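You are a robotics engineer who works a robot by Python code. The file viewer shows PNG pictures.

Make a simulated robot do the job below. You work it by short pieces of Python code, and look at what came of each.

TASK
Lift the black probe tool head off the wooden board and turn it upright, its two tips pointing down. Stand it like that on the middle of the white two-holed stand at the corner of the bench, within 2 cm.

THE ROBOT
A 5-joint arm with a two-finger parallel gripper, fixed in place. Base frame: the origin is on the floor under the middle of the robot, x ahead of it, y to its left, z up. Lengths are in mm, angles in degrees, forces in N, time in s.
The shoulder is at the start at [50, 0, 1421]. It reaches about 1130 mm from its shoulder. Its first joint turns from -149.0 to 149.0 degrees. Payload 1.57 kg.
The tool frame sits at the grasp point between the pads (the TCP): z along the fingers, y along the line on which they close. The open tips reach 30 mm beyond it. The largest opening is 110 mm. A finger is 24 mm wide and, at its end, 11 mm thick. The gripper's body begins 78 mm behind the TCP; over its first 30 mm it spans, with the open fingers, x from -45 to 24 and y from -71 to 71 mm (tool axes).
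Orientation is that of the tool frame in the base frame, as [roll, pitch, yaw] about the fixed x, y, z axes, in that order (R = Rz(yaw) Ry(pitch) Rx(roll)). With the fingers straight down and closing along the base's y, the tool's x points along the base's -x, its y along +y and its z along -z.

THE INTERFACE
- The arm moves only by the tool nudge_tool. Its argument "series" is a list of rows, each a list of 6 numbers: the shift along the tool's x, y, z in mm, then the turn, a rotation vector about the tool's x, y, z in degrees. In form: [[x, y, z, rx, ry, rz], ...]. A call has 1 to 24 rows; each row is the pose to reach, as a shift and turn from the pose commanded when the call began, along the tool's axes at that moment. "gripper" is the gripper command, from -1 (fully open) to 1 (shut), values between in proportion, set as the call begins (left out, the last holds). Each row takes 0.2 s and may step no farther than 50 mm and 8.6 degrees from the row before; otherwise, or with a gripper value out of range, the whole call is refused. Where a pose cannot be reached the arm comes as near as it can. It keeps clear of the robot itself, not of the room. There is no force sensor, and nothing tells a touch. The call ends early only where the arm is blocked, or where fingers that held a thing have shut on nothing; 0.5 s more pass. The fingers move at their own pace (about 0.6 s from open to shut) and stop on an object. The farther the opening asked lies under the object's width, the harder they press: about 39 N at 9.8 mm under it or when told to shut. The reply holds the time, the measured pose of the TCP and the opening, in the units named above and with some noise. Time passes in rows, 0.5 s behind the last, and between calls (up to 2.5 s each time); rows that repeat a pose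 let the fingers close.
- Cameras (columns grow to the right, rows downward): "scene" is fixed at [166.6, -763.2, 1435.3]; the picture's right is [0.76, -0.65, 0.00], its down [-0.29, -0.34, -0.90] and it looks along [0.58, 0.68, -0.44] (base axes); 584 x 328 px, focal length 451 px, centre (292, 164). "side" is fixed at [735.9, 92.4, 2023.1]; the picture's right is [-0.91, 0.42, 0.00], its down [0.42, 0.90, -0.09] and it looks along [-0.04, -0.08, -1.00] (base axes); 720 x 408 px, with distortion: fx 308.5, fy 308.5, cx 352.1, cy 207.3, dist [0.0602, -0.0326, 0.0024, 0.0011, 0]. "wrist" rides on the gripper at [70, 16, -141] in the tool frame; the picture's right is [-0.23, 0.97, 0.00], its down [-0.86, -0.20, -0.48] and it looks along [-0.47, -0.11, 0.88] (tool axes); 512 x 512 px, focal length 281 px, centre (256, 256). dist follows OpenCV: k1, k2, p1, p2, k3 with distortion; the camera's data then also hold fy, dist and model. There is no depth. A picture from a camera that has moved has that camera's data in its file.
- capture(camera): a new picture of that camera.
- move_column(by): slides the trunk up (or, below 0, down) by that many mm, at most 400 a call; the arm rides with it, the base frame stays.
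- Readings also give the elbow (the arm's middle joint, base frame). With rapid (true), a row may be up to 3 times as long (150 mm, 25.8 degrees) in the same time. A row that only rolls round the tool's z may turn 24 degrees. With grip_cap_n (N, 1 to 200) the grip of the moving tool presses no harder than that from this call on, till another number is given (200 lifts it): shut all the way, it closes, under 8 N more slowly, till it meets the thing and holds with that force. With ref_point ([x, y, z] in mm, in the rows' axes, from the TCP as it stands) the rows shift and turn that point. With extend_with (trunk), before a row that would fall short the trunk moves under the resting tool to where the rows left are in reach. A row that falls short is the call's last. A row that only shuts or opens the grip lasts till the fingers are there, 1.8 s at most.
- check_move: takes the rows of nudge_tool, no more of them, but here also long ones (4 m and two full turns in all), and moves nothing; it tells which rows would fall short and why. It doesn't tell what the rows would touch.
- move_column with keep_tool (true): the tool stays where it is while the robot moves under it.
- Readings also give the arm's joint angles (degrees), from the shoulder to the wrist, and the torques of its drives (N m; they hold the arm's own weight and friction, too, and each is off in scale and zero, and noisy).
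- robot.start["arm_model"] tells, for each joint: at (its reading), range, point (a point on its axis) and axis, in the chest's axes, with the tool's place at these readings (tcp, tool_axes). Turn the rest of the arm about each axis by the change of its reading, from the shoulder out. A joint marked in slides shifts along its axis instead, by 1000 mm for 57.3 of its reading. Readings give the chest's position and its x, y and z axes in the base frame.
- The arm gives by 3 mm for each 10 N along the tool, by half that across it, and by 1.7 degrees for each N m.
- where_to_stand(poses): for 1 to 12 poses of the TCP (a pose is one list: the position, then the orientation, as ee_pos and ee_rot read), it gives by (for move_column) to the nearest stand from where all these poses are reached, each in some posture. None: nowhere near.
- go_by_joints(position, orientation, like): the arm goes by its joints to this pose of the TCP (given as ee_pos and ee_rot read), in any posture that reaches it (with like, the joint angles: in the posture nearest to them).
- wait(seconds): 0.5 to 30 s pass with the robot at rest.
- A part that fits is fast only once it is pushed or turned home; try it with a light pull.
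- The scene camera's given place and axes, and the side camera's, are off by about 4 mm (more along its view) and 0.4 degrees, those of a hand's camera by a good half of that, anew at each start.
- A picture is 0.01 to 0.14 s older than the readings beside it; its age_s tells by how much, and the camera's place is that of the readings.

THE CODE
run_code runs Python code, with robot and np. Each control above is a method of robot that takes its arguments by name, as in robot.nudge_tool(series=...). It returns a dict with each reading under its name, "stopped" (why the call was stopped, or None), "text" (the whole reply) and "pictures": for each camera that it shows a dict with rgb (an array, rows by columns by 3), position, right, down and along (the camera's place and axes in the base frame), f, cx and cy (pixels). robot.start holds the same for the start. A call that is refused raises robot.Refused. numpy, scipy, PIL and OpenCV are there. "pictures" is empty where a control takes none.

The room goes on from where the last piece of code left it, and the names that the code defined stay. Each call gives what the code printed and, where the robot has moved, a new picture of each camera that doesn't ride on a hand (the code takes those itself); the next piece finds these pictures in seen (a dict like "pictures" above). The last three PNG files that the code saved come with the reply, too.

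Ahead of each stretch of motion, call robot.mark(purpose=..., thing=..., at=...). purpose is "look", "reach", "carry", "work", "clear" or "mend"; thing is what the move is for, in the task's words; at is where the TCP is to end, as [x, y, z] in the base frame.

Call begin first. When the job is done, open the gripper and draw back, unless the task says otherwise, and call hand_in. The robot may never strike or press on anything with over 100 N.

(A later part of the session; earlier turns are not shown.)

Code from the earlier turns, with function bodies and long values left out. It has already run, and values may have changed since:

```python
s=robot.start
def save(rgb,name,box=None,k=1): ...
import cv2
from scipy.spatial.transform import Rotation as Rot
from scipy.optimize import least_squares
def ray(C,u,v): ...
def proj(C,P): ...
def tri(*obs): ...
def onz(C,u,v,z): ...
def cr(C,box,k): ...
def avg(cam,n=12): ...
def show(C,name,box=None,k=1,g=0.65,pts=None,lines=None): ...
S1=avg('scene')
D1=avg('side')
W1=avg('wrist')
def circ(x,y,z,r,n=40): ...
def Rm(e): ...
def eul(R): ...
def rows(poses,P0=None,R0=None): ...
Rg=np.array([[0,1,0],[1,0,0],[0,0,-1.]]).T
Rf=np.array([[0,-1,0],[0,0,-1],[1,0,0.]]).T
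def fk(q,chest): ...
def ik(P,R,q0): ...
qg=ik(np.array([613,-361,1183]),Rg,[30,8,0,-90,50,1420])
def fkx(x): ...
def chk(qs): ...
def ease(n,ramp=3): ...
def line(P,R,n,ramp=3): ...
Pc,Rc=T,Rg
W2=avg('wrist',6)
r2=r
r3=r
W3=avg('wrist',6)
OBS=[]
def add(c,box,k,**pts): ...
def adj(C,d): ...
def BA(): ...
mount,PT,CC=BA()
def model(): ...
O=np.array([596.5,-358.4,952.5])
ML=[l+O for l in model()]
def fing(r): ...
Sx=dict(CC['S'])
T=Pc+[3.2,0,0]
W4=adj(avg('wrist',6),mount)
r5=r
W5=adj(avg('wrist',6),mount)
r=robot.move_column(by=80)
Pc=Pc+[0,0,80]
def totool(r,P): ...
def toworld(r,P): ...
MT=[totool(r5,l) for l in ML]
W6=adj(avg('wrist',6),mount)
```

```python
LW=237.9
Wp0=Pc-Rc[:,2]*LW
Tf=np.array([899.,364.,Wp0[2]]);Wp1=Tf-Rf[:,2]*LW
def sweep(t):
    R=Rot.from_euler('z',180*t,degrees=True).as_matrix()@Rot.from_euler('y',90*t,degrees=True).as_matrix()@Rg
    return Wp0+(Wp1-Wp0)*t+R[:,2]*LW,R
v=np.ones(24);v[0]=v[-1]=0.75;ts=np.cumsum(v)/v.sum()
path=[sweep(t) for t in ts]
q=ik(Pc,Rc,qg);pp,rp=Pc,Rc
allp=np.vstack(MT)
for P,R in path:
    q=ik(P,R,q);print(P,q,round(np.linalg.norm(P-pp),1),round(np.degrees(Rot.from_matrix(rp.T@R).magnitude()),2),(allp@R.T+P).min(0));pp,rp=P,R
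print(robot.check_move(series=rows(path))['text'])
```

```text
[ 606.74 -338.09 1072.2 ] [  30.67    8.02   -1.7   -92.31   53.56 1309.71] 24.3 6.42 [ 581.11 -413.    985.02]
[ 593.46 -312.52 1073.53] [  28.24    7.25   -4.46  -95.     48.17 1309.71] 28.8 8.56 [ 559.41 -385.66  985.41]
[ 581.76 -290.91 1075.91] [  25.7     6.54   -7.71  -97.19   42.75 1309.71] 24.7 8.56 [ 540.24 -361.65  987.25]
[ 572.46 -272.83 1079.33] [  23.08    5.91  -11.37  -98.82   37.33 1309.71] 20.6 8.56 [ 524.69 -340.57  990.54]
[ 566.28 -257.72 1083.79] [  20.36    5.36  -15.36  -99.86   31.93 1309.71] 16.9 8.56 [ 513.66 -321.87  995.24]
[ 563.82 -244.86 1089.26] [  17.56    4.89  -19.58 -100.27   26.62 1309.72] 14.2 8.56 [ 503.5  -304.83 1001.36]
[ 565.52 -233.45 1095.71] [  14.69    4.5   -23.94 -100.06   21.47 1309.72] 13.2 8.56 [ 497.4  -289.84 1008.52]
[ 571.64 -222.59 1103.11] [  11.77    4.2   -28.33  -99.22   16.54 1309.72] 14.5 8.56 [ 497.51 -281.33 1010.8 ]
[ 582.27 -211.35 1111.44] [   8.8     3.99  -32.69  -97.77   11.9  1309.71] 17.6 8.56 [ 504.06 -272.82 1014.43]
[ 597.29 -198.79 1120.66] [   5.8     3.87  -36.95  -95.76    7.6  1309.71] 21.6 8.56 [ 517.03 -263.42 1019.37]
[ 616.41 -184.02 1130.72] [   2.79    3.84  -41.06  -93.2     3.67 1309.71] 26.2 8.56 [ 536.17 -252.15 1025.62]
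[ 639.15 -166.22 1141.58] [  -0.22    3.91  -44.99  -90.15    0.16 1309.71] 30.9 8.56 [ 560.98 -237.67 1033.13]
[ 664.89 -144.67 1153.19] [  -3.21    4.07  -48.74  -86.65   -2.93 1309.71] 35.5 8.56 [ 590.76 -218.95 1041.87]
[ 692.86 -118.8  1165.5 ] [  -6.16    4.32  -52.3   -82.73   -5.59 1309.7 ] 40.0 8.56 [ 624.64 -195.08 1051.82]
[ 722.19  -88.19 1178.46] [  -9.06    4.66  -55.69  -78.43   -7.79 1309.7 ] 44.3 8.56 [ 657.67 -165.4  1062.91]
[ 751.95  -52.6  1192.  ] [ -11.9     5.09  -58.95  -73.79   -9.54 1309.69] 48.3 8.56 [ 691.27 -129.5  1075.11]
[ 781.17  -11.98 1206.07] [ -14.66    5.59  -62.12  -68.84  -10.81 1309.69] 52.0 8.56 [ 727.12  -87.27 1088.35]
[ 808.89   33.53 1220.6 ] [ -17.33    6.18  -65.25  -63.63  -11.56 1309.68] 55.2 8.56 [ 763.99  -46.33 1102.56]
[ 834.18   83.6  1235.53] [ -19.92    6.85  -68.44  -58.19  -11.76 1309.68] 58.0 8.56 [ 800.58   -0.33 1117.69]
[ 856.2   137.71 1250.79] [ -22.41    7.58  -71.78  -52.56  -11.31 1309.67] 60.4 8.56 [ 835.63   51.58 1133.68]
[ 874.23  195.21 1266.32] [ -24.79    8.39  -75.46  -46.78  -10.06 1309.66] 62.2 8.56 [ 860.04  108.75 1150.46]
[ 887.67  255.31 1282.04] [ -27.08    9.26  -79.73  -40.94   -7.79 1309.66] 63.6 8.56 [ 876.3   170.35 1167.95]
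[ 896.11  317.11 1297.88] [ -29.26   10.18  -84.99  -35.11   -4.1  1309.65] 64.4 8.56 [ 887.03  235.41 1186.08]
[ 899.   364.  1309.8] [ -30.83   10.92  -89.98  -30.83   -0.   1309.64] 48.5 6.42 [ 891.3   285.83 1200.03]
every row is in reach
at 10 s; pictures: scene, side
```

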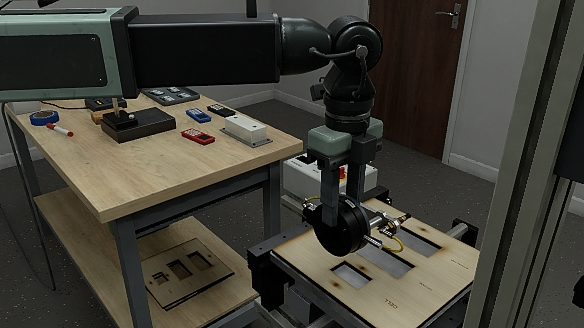

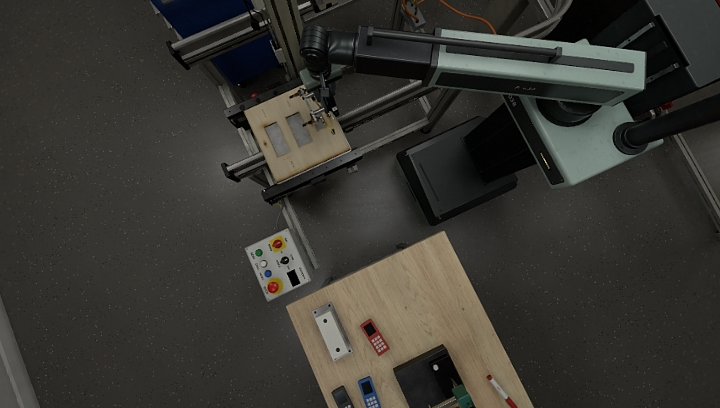

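```python
SH=np.array([50.8,-0.2])
def pol(W): d=W[:2]-SH;return np.array([np.hypot(*d),np.arctan2(d[1],d[0])])
def sweep(t):
    R=Rot.from_euler('z',180*t,degrees=True).as_matrix()@Rot.from_euler('y',90*t,degrees=True).as_matrix()@Rg
    sg=0.5-0.5*np.cos(np.pi*t**0.75)
    rr,a=pol(Wp0)+(pol(Wp1)-pol(Wp0))*sg
    return np.r_[SH+rr*np.array([np.cos(a),np.sin(a)]),Wp0[2]]+R[:,2]*LW,R
path=[sweep(t) for t in ts]
st=np.linalg.norm(np.diff([Pc]+[p for p,_ in path],axis=0),axis=1);print(st)
c=robot.check_move(series=rows(path))['text'];print(c)
if st.max()<50 and c.startswith('every'):
    robot.mark(purpose='carry',thing='black probe tool head',at=[899,364,998])
    r=robot.nudge_tool(series=rows(path));print(r['text'],r['stopped']);r7=r
    Pc,Rc=path[-1]
    W7r=avg('wrist',6);W7=adj(W7r,mount)
    show(W7,'w.png',(130,60,470,340),3.4,g=0.55,lines=[toworld(r,l) for l in MT])
    show(W7,'w2.png',None,2,g=0.7)
```

```text
[ 9.4  16.71 20.92 24.19 26.81 28.98 30.84 32.48 33.99 35.43 36.83 38.22
 39.58 40.89 42.1  43.14 43.92 44.36 44.39 43.92 42.89 41.27 39.05 27.51]
every row is in reach
time_s: 15.2
ee_pos: [899.6, 364.3, 1309.3]
ee_rot: [-90.3, -0.1, -89.7]
gripper_width: 39.8
joint angles: [-30.8, 0.0, 0.0, 11.0, -89.6, -30.5, -0.4]
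joint torques: [-0.26, -0.01, 0.06, 0.34, -2.45, 0.12, 0.0]
elbow: [577.3, 313.1, 1312.4]
joints allow a turn about the tool's z of: [0.0, 0.0]
trunk travel left (down, up): [-805.0, 165.0]
chest position: [1.0, 1.1, 1310.8]
chest axes: [[1.0, 0.0, -0.0008], [0.0, 1.0, -0.0002], [0.0008, 0.0002, 1.0]] None
at 15 s; pictures: scene, side, w.png, w2.png
```

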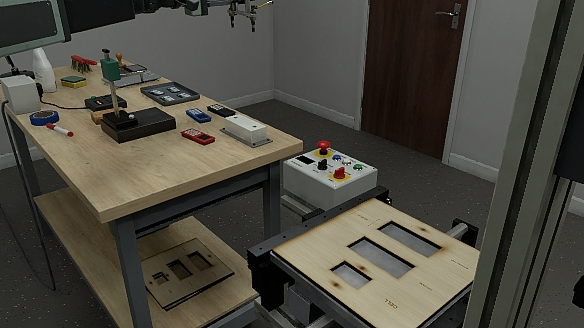

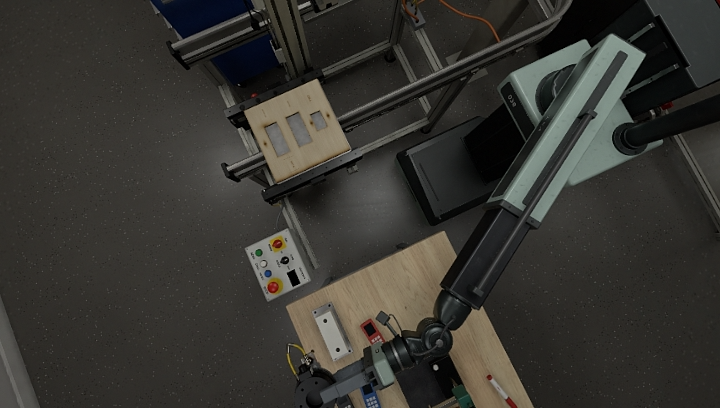

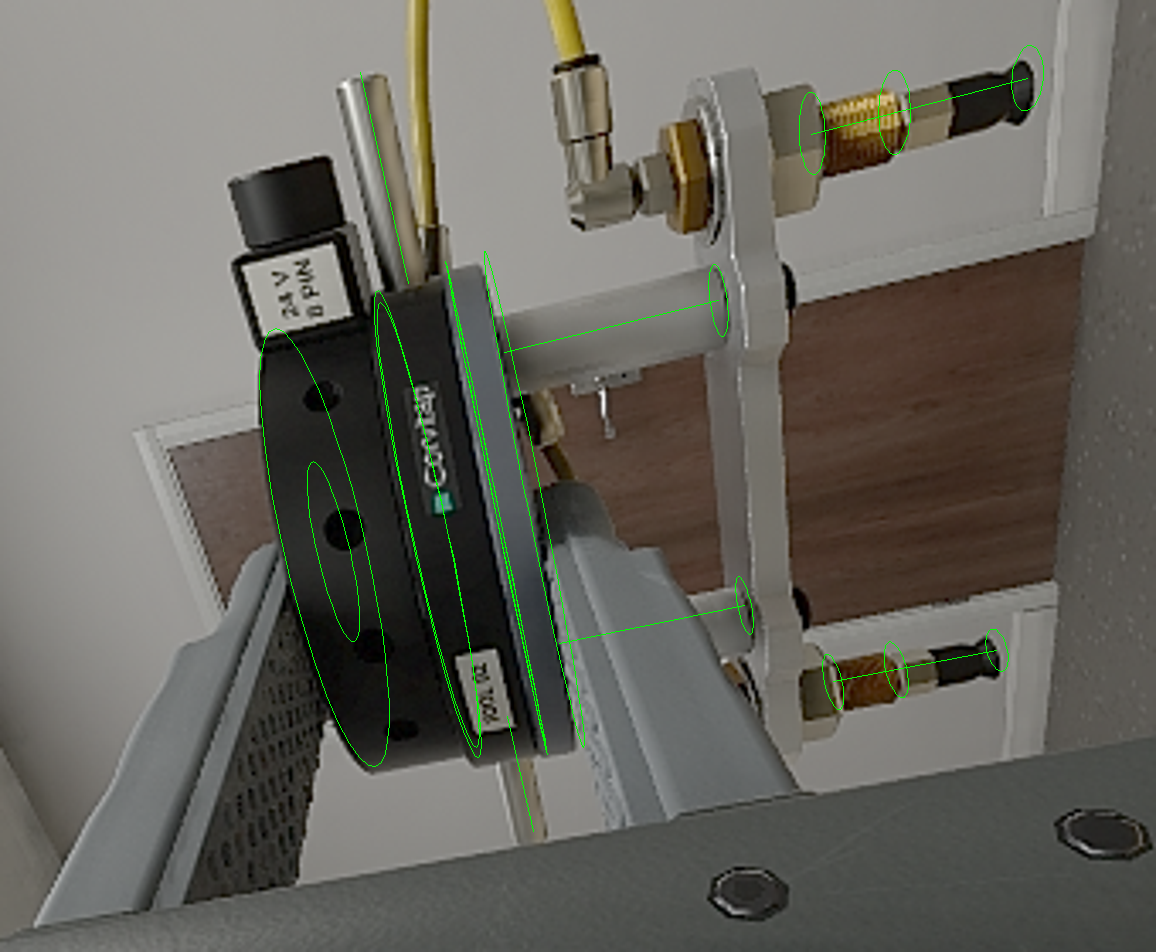

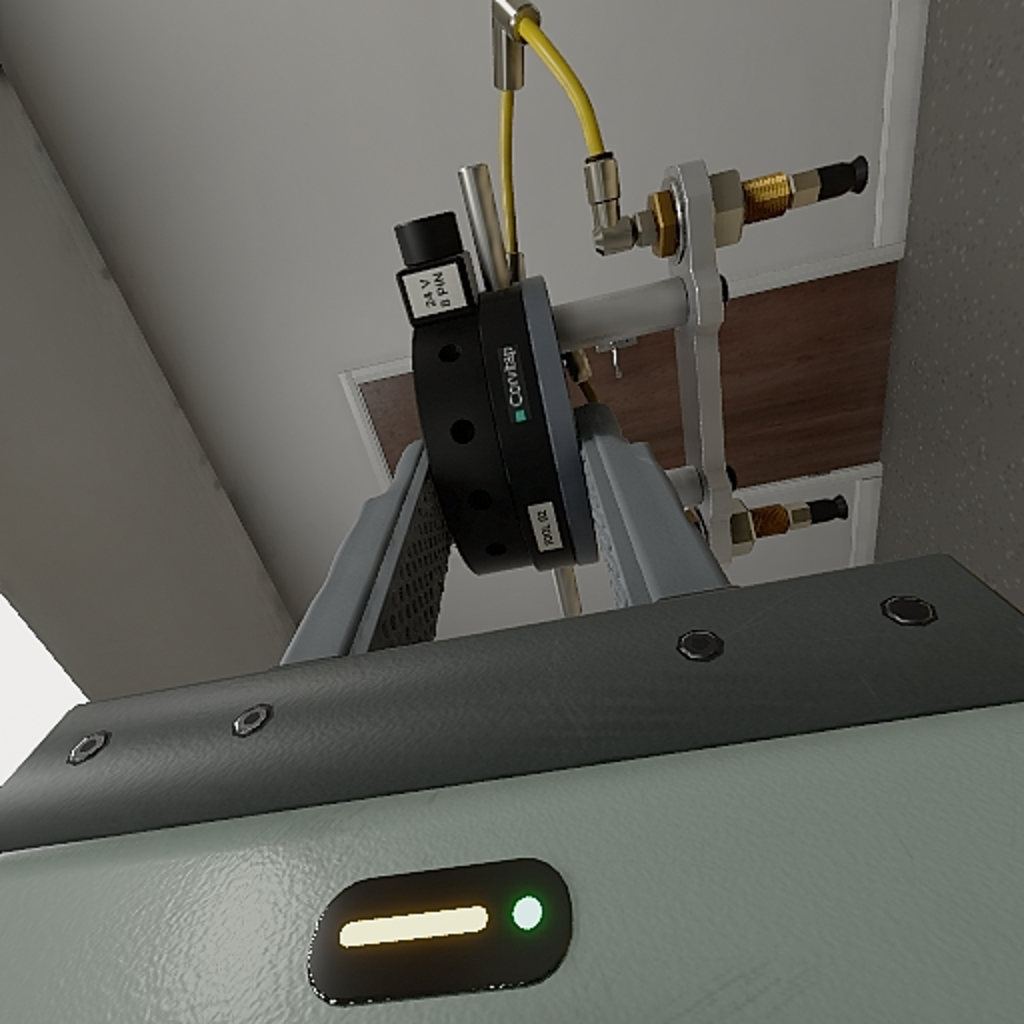

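```python
S7=avg('scene',12);D7=avg('side',12)
r=robot.move_column(by=-235);Pc=Pc+[0,0,-235];print(r['text'],r['stopped']);r8=r
W8r=avg('wrist',8);W8=adj(W8r,mount);S8=avg('scene',12);D8=avg('side',12)
show(W8,'w.png',(332,40,512,300),4.2,g=0.8,pts=[PT['H1'],PT['H2']])
show(S8,'a.png',(130,20,290,160),7,g=0.7)
show(D8,'b.png',(280,280,460,408),6.5,g=0.7)
```

```text
time_s: 18.3
ee_pos: [900.3, 363.0, 1074.3]
ee_rot: [-90.2, -0.1, -89.9]
gripper_width: 39.8
joint angles: [-30.8, 0.0, 0.0, 11.0, -90.0, -30.7, -0.1]
joint torques: [-0.26, -0.02, 0.07, -0.18, -2.36, -0.04, -0.07]
elbow: [576.3, 314.4, 1072.8]
trunk travel left (down, up): [-570.0, 400.0]
chest position: [0.9, 1.1, 1074.3]
chest axes: [[1.0, 0.0, -0.0008], [0.0, 1.0, -0.0003], [0.0008, 0.0003, 1.0]] None
at 18 s; pictures: scene, side, w.png, a.png, b.png
```

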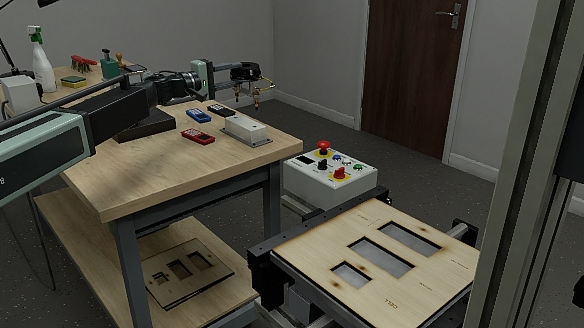

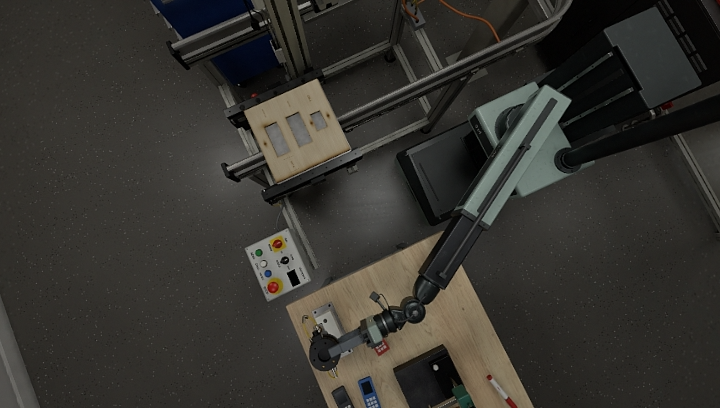

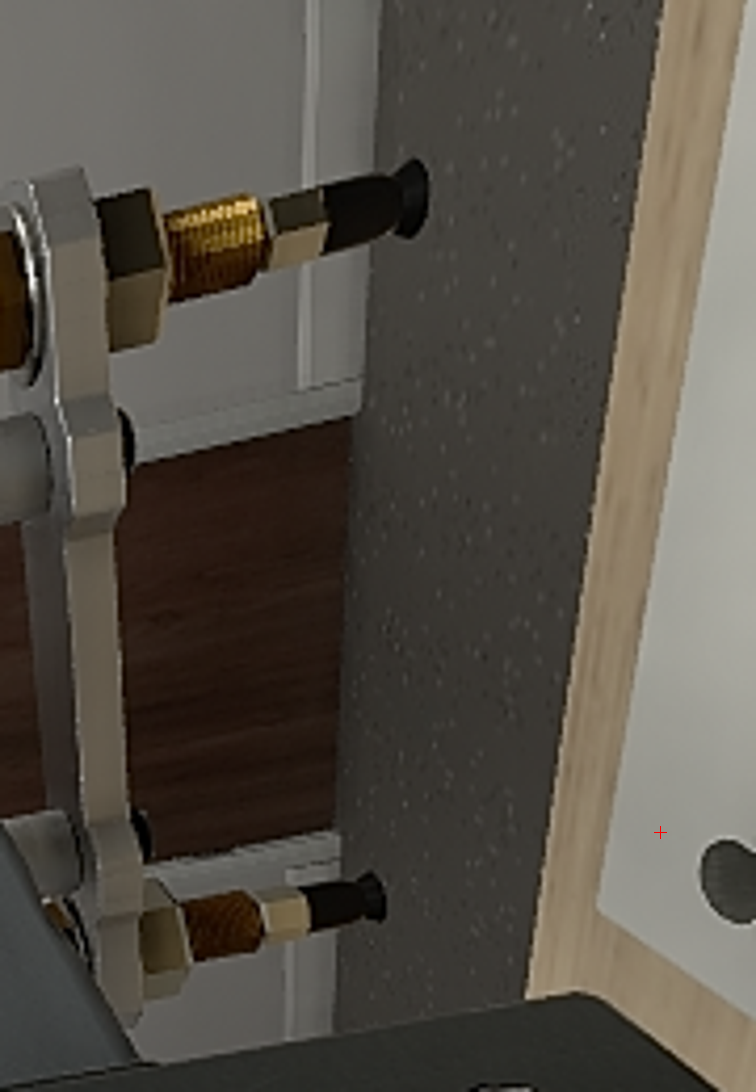

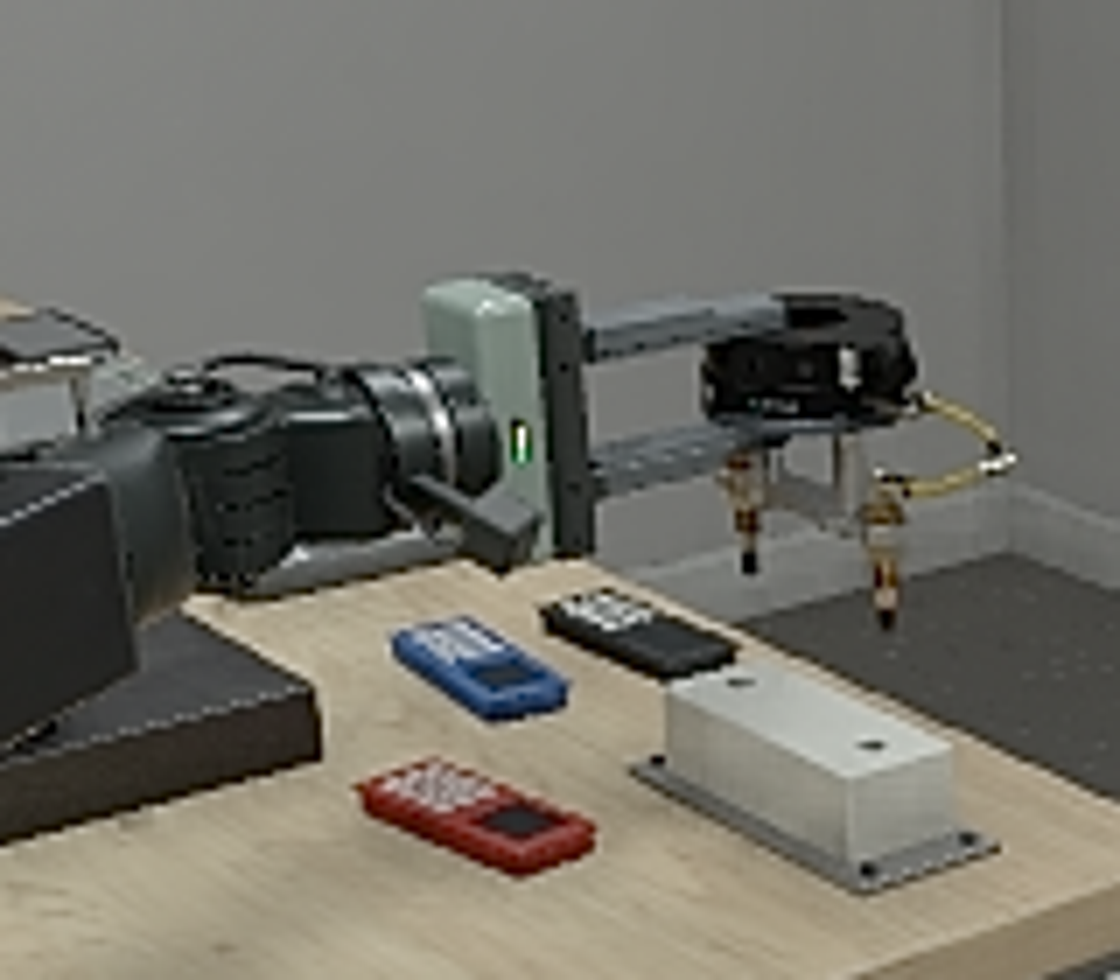

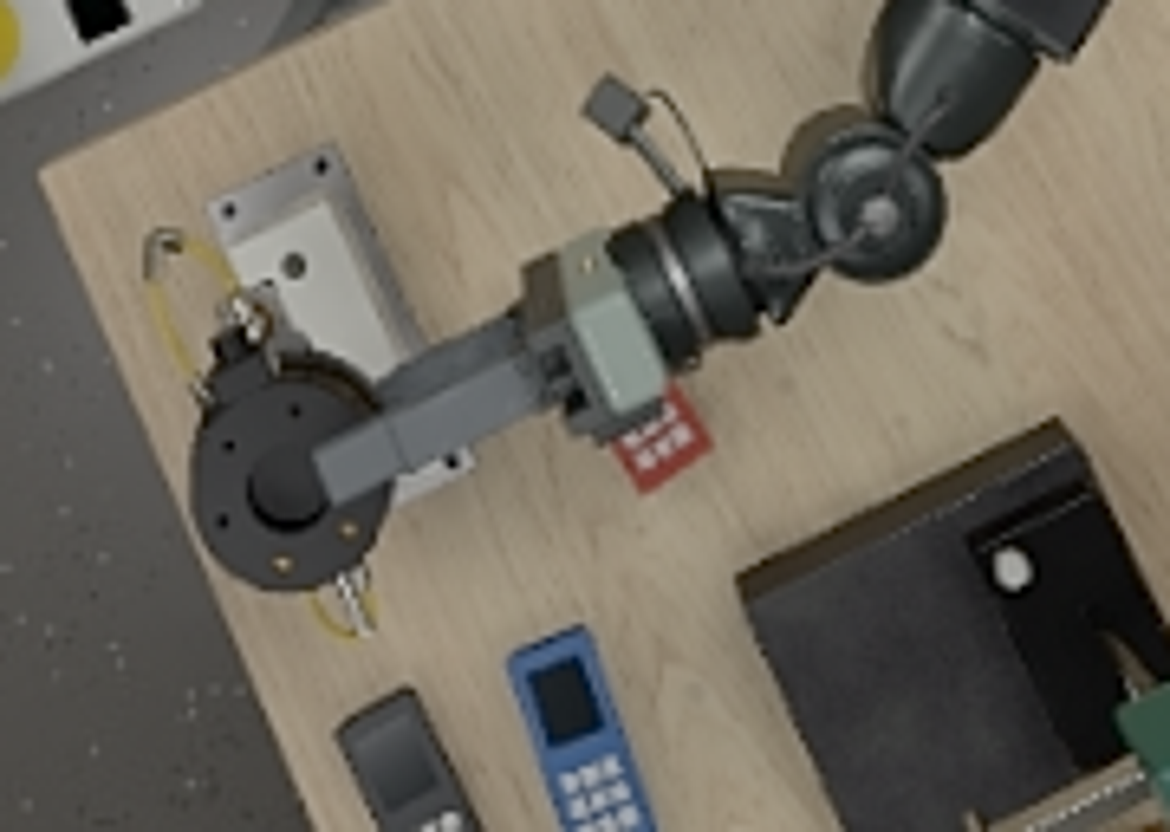

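```python
show(S7,'a.png',(215,0,285,45),14,g=0.7)
show(S8,'a2.png',(215,70,285,150),13,g=0.7)
show(D8,'b.png',(295,300,360,382),13,g=0.55)
```

```text
at 18 s; pictures: a.png, a2.png, b.png
```

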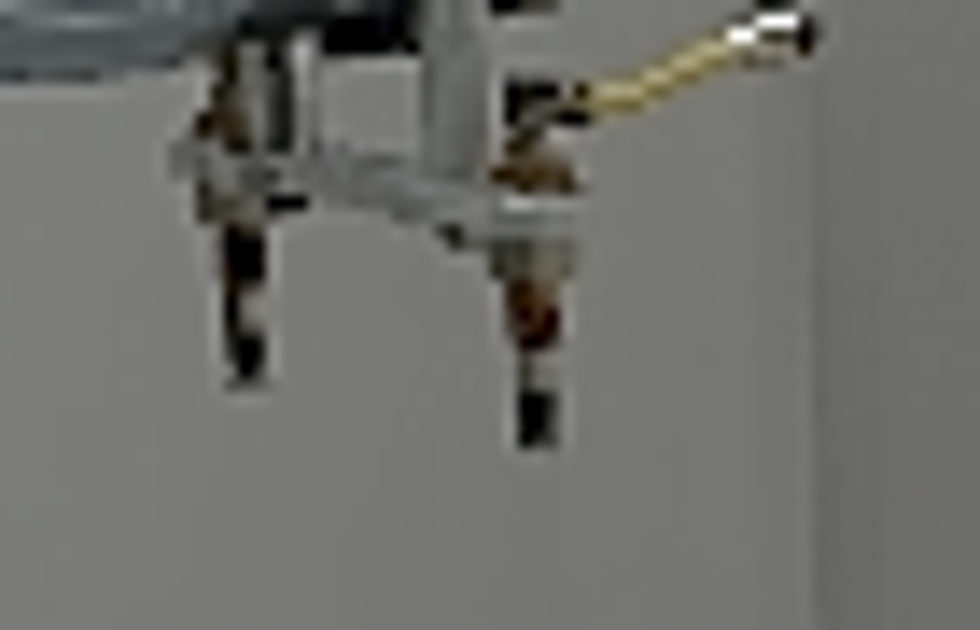

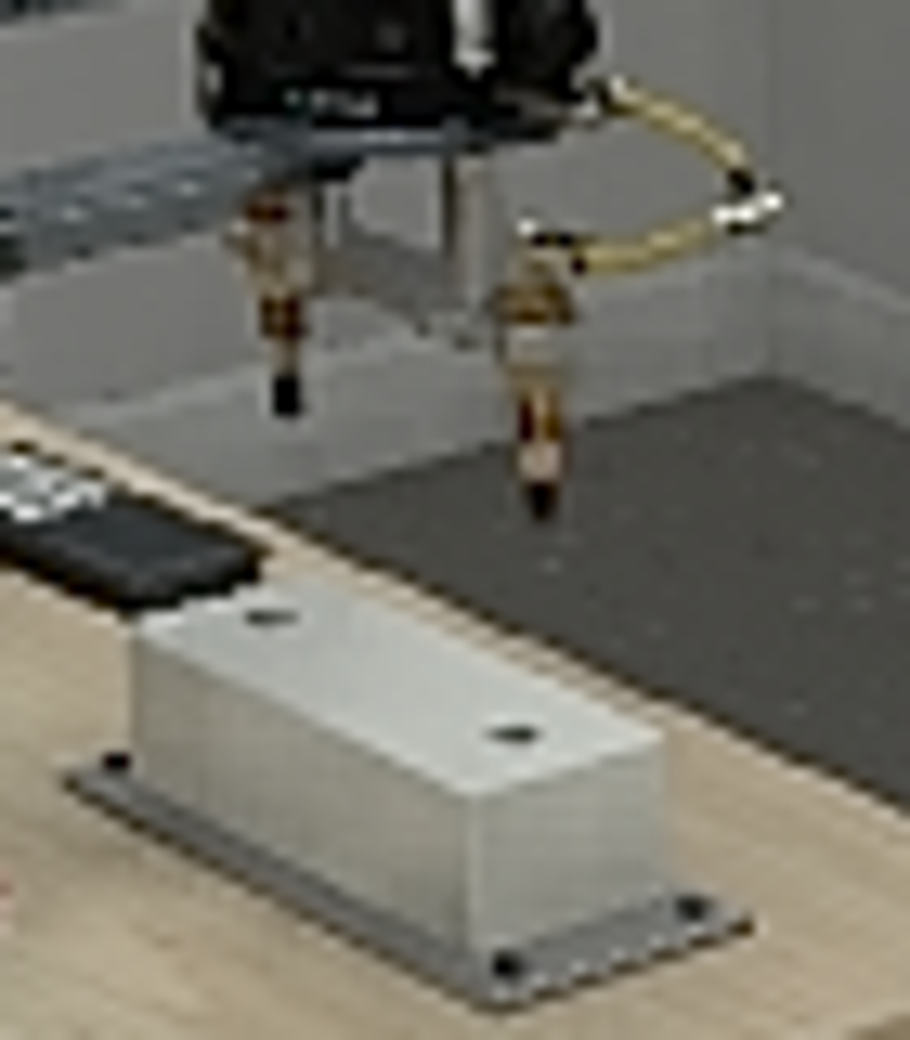

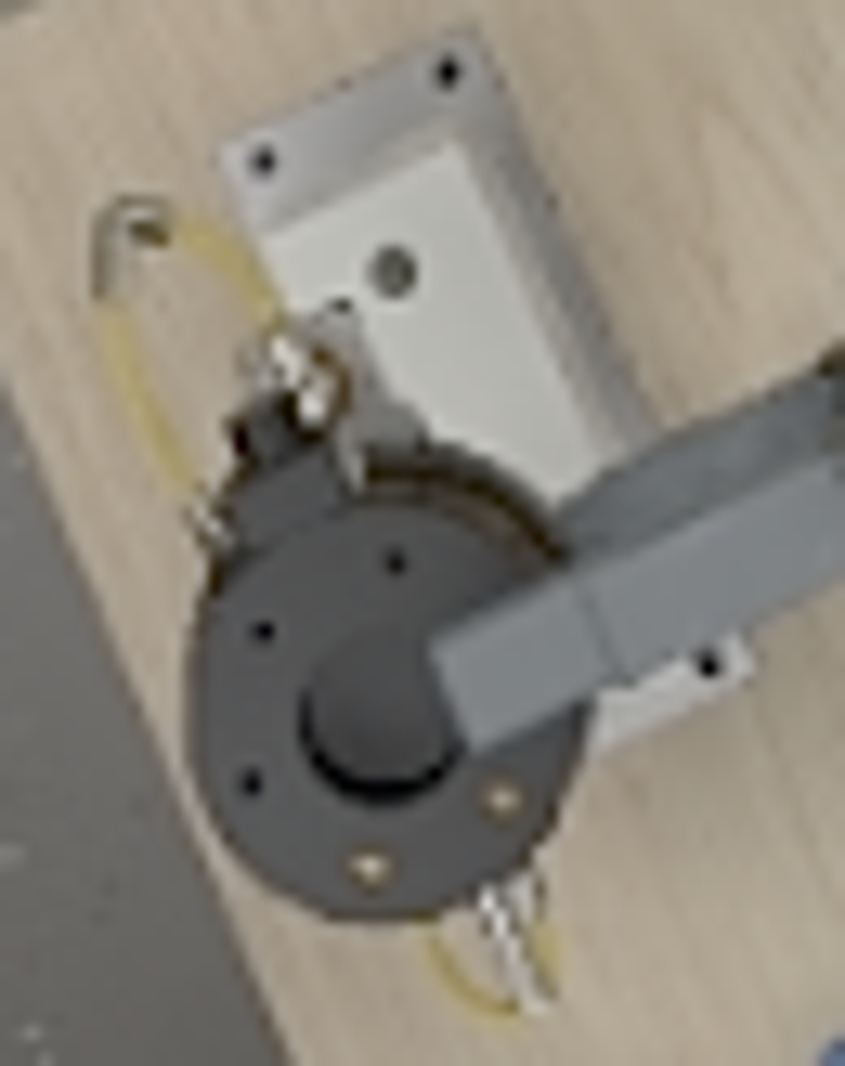

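```python
ST={1:s,2:r2,3:r3,5:r5,7:r7,8:r8}
WC={1:W1,2:W2,3:W3,7:W7r,8:W8r}
Bn=Rot.from_matrix([Rm(ST[k]['ee_rot']).T@np.array([C['right'],C['down'],C['along']]).T for k,C in WC.items()]).mean().as_matrix()
pn=np.mean([totool(ST[k],C['position']) for k,C in WC.items()],0);print(pn)
OB=[]
fix={('W3','tp'):(190+903/4.5,80+54/4.5),('W3','tm'):(190+900/4.5,80+643/4.5),('W2','tp'):(200+642/4.5,35+278/4.5),('W2','tm'):(200+669/4.5,35+682/4.5),('S','tp'):(295+62.5,215+13.8),('S','tm'):(295+108.1,215+40.2)}
for c,n,u,v in OBS:
    u,v=fix.get((c,n),(u,v));OB.append((c[0],int(c[1]) if c[0]=='W' else 1,n,u,v,0.45))
def ad(c,k,box,sc,sig=0.35,**pts):
    for n,(X,Y) in pts.items(): OB.append((c,k,n,box[0]+X/sc,box[1]+Y/sc,sig))
ad('W',5,(130,60),3.4,gd=(443,503),hA=(343,529),hB=(373,646),hC=(403,730),lab=(486,692),l24=(298,293),s2a=(1077,541),s2b=(861,585),s2c=(850,17))
ad('W',8,(332,40),4.2,tp=(411,198),tm=(373,897))
ad('W',8,(332,40),4.2,sig=1,H2=(735,881))
ad('S',7,(215,0),14,tp=(537,446),tm=(246,385))
ad('S',8,(215,70),13,tp=(541,519),tm=(287,415),H1=(514,734),H2=(269,617))
ad('D',8,(295,300),13,c0=(381,713.5),H1=(393,272))
ad('S',1,(295,215),10,sig=.6,c0=(340,570))
EDG=[(8,'a',332+742/4.2,40+0/4.2),(8,'a',332+597/4.2,40+905/4.2)]
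HP=['gd','hA','hB','hC','lab','l24','pp','pm','bolt']
WPn=[n for n in PT if n not in HP+['tp','tm','H1','H2']]
def BA2():
    ks=list(ST);nk=len(ks)
    def un(x):
        i=0
        def tk(n):
            nonlocal i;i+=n;return x[i-n:i]
        U=dict(m=tk(6),S=tk(6),D=tk(6),t=tk(6*nk).reshape(-1,6),h=tk(6),L=tk(2),st=tk(6),hp=tk(3*len(HP)).reshape(-1,3),wp=tk(3*len(WPn)).reshape(-1,3))
        U['T']={k:(np.array(ST[k]['ee_pos'])+d[:3],Rot.from_rotvec(d[3:],degrees=True).as_matrix()@Rm(ST[k]['ee_rot'])) for k,d in zip(ks,U['t'])}
        Bm=Bn@Rot.from_rotvec(U['m'][3:],degrees=True).as_matrix();pm=pn+Bn@U['m'][:3]
        U['C']={'S':adj(S1,U['S']),'D':adj(D1,U['D'])}
        for k,(P,R) in U['T'].items():
            B=R@Bm;U['C'][k]=dict(position=P+R@pm,right=B[:,0],down=B[:,1],along=B[:,2],f=281.3,cx=256,cy=256)
        Rh=Rot.from_rotvec(U['h'][3:],degrees=True).as_matrix();L,sp=U['L']
        H=dict(zip(HP,U['hp']));H.update(c0=U['h'][:3],tp=U['h'][:3]+Rh@[L,sp,0],tm=U['h'][:3]+Rh@[L,-sp,0])
        Wd=dict(zip(WPn,U['wp']));a=np.radians(U['st'][3]);e=np.array([-np.sin(a),np.cos(a),0])
        Wd.update(H1=U['st'][:3]-e*U['st'][4],H2=U['st'][:3]+e*U['st'][4]);U['e']=e
        def pt(n,k):
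            if n in Wd: return Wd[n]
            if k<=5: return H[n]
            return U['T'][k][0]+U['T'][k][1]@U['T'][5][1].T@(H[n]-U['T'][5][0])
        U['pt']=pt;return U
    def f(x):
        U=un(x)
        R=[(proj(U['C'][k if c=='W' else c],U['pt'](n,k))[0]-(u,v))/sg for c,k,n,u,v,sg in OB]
        for k,n,u,v in EDG:
            p=onz(U['C'][k],u,v,U['st'][2])-U['st'][:3];R.append([(p@np.cross(U['e'],[0,0,1])-(1 if n=='a' else -1)*U['st'][5])/0.5])
        R+=[U['m']/[2,2,3,.2,.2,.2],U['S']/[3,3,6,.3,.3,.3],U['D']/[3,3,6,.3,.3,.3],(U['t']/[.7,.7,.7,.1,.1,.1]).ravel(),[(U['st'][4]-U['L'][1])/0.2]]
        return np.concatenate(R)
    x0=np.r_[np.zeros(18+6*nk),O,0,0,0,128,52.2,940,368,914,0,52.2,28,np.ravel([PT[n] for n in HP]),np.ravel([PT[n] for n in WPn])]
    o=least_squares(f,x0,loss='soft_l1',f_scale=2,max_nfev=25);U=un(o.x)
    res=o.fun[:2*len(OB)].reshape(-1,2);print('rms',np.sqrt((res**2).mean()),[(OB[i][:3],res[i]) for i in range(len(OB)) if np.abs(res[i]).max()>1.5])
    for n in('m','S','D','t','h','L','st'):print(n,U[n])
    k=ks[-1]
    def g(x):
        V=un(x);return np.r_[V['pt']('H1',k)-V['pt']('tp',k),V['pt']('H2',k)-V['pt']('tm',k)]
    G=np.array([(g(o.x+1e-3*e)-g(o.x))/1e-3 for e in np.eye(len(x0))]).T
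    print('hole - tip',g(o.x),'sd',np.sqrt(np.diag(G@np.linalg.inv(o.jac.T@o.jac)@G.T)))
    ax=(U['pt']('tp',k)+U['pt']('tm',k))/2-U['pt']('c0',k);print('axis tilt deg',np.degrees(ax[:2]/128))
    return U
U=BA2()
```

```text
[  69.4    15.95 -140.94]
rms 0.3382237478145071 []
m [ 0.05 -1.28  8.06  0.21  0.06 -0.17]
S [-0.29 -1.03  1.64 -0.16  0.05 -0.14]
D [ 1.07 -0.5   1.46  0.11  0.11  0.01]
t [[-0.2   0.19 -0.12  0.02  0.03  0.04]
 [-0.02 -0.14  0.12 -0.01  0.01  0.04]
 [-0.04 -0.98 -0.71 -0.02  0.    0.02]
 [ 0.07  0.86  0.48  0.03 -0.01 -0.08]
 [ 0.01 -0.01 -0.06 -0.01  0.   -0.  ]
 [ 0.18  0.    0.22  0.   -0.01 -0.  ]]
h [ 596.65 -357.99  945.58    0.16   -0.44   -0.13]
L [128.24  52.66]
st [940.4  368.8  909.8    0.04  52.62  28.77]
hole - tip [ -5.4    6.67 -55.24  -5.17   6.6  -54.96] sd [1.3  1.11 1.2  1.22 1.09 1.15]
axis tilt deg [-0.71 -0.15]
at 18 s; pictures: none, as the robot has not moved
```

```python
r=robot.move_column(by=-43);Pc=Pc+[0,0,-43];print(r['text'],r['stopped']);r9=r
W9r=avg('wrist',8);S9=avg('scene',12);D9=avg('side',12)
show(W9r,'w.png',(372,50,512,280),5,g=0.8)
show(S9,'a2.png',(215,70,285,150),13,g=0.7)
show(D9,'b.png',(295,300,360,382),13,g=0.55)
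```

```text
time_s: 19.4
ee_pos: [900.1, 364.7, 1031.2]
ee_rot: [-89.9, -0.1, -89.9]
gripper_width: 39.8
joint angles: [-30.7, 0.0, 0.0, 11.0, -90.3, -30.6, 0.2]
joint torques: [-0.18, -0.03, 0.07, -0.12, -2.38, -0.06, -0.07]
elbow: [574.2, 313.4, 1034.4]
trunk travel left (down, up): [-527.0, 443.0]
chest position: [0.7, 0.4, 1030.8]
chest axes: [[1.0, 0.0, -0.0008], [0.0, 1.0, -0.0003], [0.0008, 0.0003, 1.0]] None
at 19 s; pictures: scene, side, w.png, a2.png, b.png
```

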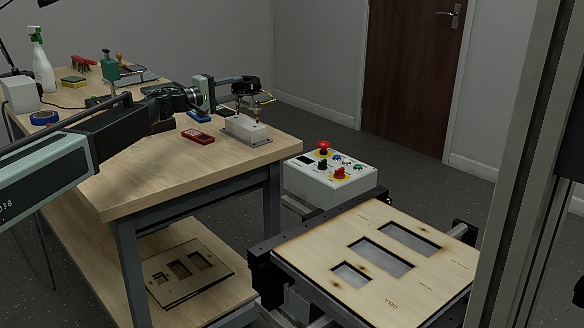

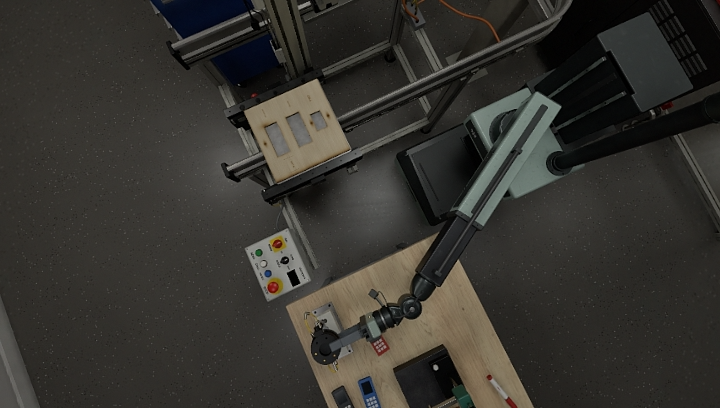

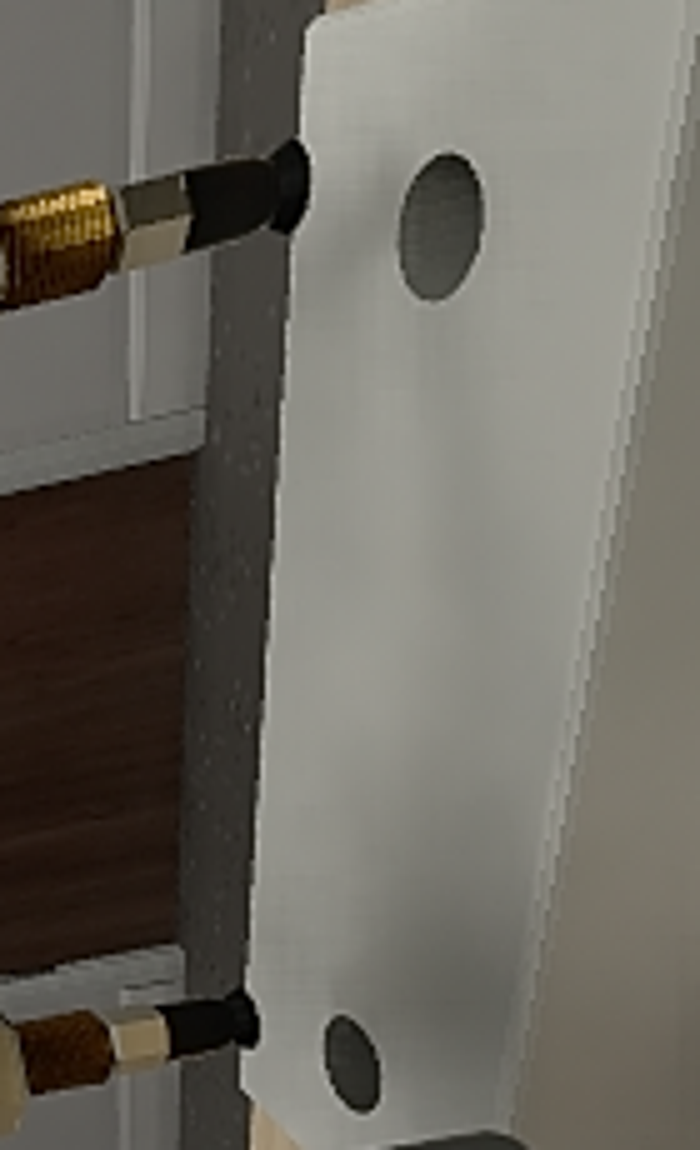

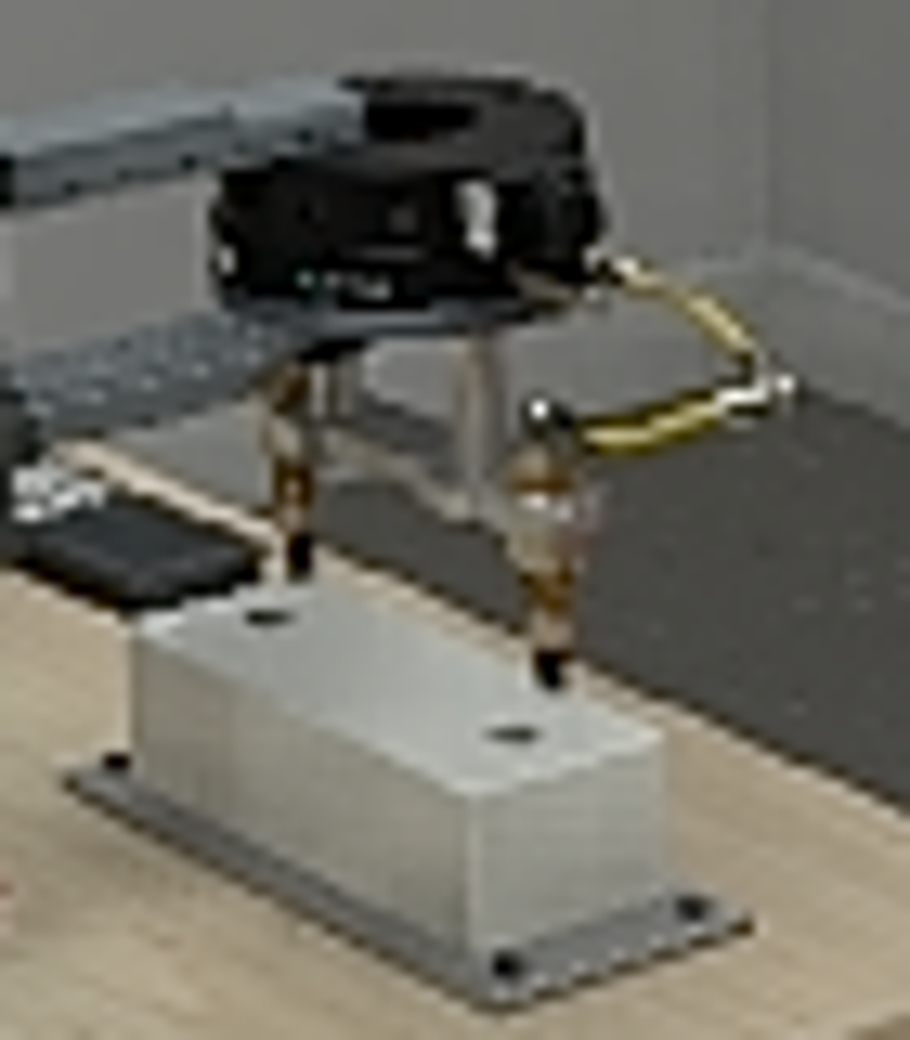

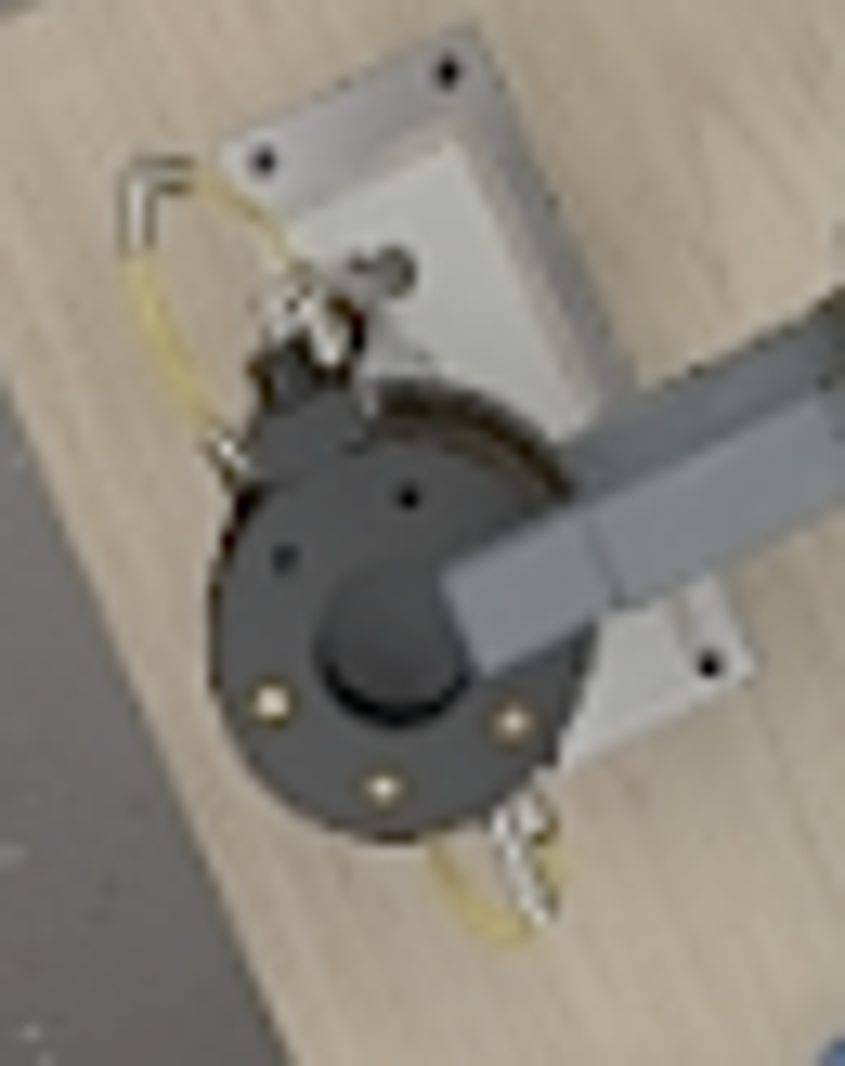

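```python
from scipy import ndimage as ndi
def blob(C,u,v,rad=22):
    g=C['rgb'].mean(2);pts=[]
    for a in np.linspace(0,2*np.pi,48,endpoint=False):
        rr=np.arange(2,rad,.1);p=ndi.map_coordinates(g,[v-.5+rr*np.sin(a),u-.5+rr*np.cos(a)],order=3)
        i=np.argmax(ndi.gaussian_filter1d(p,5,order=1));pts.append([u+rr[i]*np.cos(a),v+rr[i]*np.sin(a)])
    return np.array(pts)
b1=blob(W9r,372+441/5,50+227/5,19);b2=blob(W9r,372+353/5,50+1063/5,13)
e1=cv2.fitEllipse(b1.astype(np.float32));e2=cv2.fitEllipse(b2.astype(np.float32));print(e1,e2)
ST[9]=r9
ad('W',9,(0,0),1,sig=.25,H1=e1[0],H2=e2[0])
ad('W',9,(372,50),5,sig=.3,tp=(289,187),tm=(243,1019))
ad('S',9,(215,70),13,tp=(552,686),tm=(299,577))
ad('D',9,(295,300),13,c0=(397,640))
EDG+=[(9,'a',372+305/5,50+40/5),(9,'a',372+251/5,50+960/5),(9,'b',372+683/5,50+20/5),(9,'b',372+498/5,50+1110/5)]
U=BA2()
for b in(b1,b2):
    P=np.array([onz(U['C'][9],u,v,U['st'][2]) for u,v in b]);print(cv2.fitEllipse(P[:,:2].astype(np.float32)))
def hc(c,r): t=np.linspace(0,2*np.pi,40);return c+np.stack([r*np.cos(t),r*np.sin(t),0*t],1)
C=dict(U['C'][9]);C['rgb']=W9r['rgb'];L=[]
for n in('tp','tm'):
    p=U['pt'](n,9);L+=[hc(p,4.5),hc(p+[0,0,20],6),hc(p+[0,0,33],6),hc(p+[0,0,33],9.5),np.array([p+[0,0,70],p-[0,0,12]])]
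show(C,'w.png',(292,50,492,280),5,g=0.8,lines=L)
```

```text
((460.1769104003906, 95.47798919677734), (16.6368350982666, 30.036418914794922), 9.622712135314941) ((442.48687744140625, 262.9718017578125), (10.411192893981934, 20.167564392089844), 163.4921875)
rms 0.37370432963259426 []
m [-1.52 -0.88  6.05  0.2   0.11 -0.22]
S [-0.42 -3.77  4.35 -0.2  -0.04 -0.22]
D [ 1.4  -0.53  1.41  0.19  0.2  -0.06]
t [[-0.6   0.49 -0.33  0.06  0.06  0.04]
 [ 0.   -0.35 -0.09 -0.02  0.01  0.04]
 [-0.01 -1.35 -0.45 -0.03 -0.01  0.02]
 [ 0.12  0.49  1.26  0.03 -0.03 -0.07]
 [-0.18  0.09 -0.22 -0.01  0.01  0.  ]
 [ 0.1   0.47  0.5   0.03  0.02 -0.01]
 [ 0.4  -0.98  0.35 -0.06 -0.19  0.01]]
h [ 595.91 -356.9   949.1     0.07   -0.63   -0.13]
L [127.09  52.31]
st [937.18 368.19 912.07  -0.01  52.29  28.69]
hole - tip [ -6.57   6.86 -12.36  -6.07   6.82 -12.  ] sd [0.88 0.2  0.53 0.67 0.43 0.43]
axis tilt deg [-0.4 -0.2]
((937.3916625976562, 316.06231689453125), (14.012803077697754, 14.120859146118164), 93.20319366455078)
((937.4705200195312, 420.6872253417969), (13.837798118591309, 14.071843147277832), 172.6188507080078)
at 19 s; pictures: w.png
```

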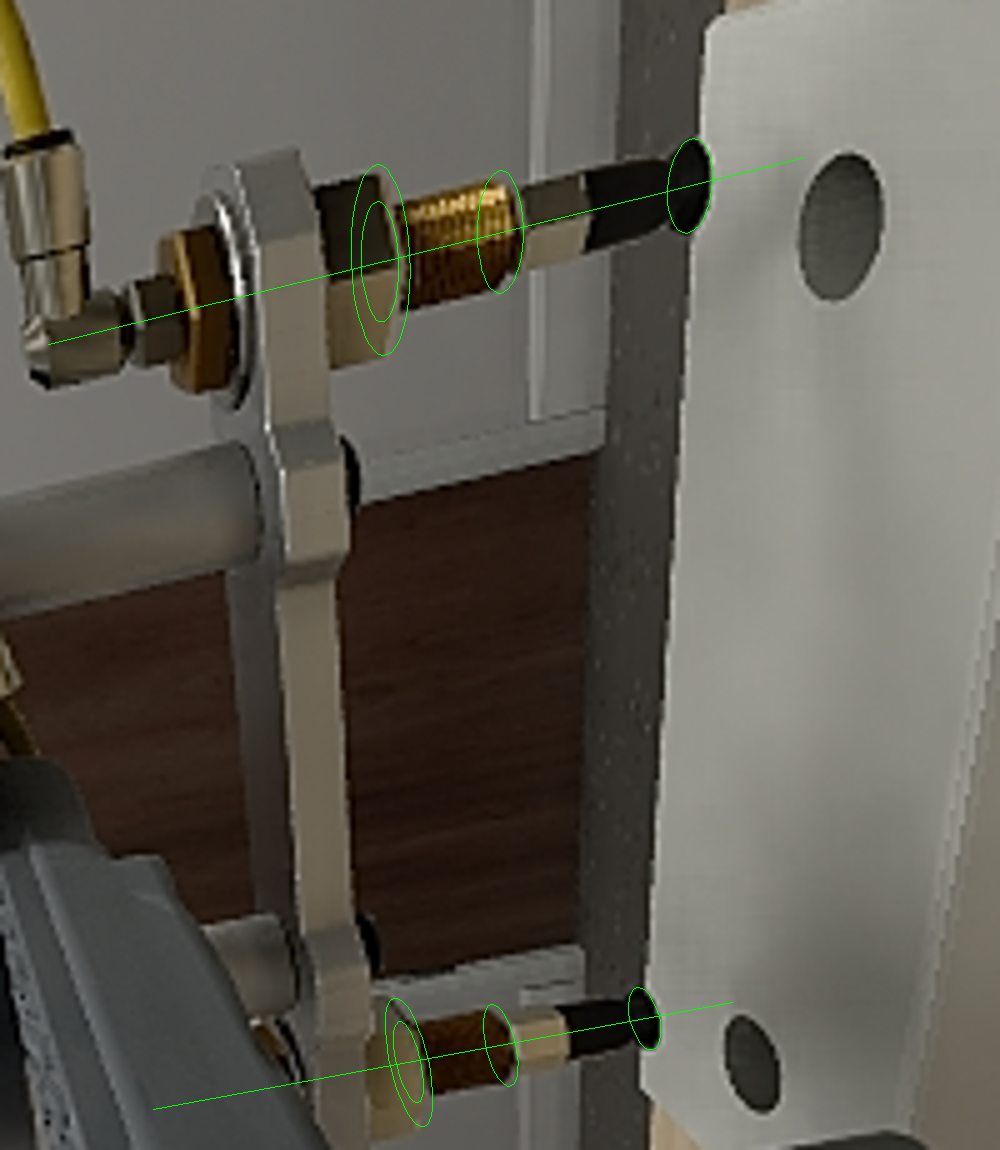

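```python
robot.mark(purpose='carry',thing='black probe tool head',at=[894,371,987])
T=Pc+[-6.1,7.0,0]
r=robot.nudge_tool(series=rows(line(T,Rc,2)));Pc=T;print(r['text'],r['stopped']);r10=r
W10r=avg('wrist',8);S10=avg('scene',12);D10=avg('side',12)
C['rgb']=W10r['rgb']
L2=L+[hc(U['pt'](n,9)-[0,0,12.2],7) for n in('tp','tm')]
show(C,'w.png',(372,50,512,280),5,g=0.8,lines=L2)
show(S10,'a2.png',(215,70,285,150),13,g=0.7)
show(D10,'b.png',(295,300,360,382),13,g=0.55)
```

```text
time_s: 20.2
ee_pos: [893.4, 371.9, 1031.0]
ee_rot: [-89.9, -0.1, -89.9]
gripper_width: 39.8
joint angles: [-31.5, 0.0, 0.0, 10.9, -90.3, -31.3, 0.2]
joint torques: [0.36, -0.02, 0.07, 0.24, -2.55, 0.1, -0.03]
elbow: [569.2, 320.6, 1032.2]
joints allow a turn about the tool's z of: [170.0, -170.0]
trunk travel left (down, up): [-527.0, 443.0]
chest position: [0.7, 0.4, 1030.9]
chest axes: [[1.0, 0.0, -0.0009], [0.0, 1.0, -0.0003], [0.0009, 0.0003, 1.0]] None
at 20 s; pictures: scene, side, w.png, a2.png, b.png
```

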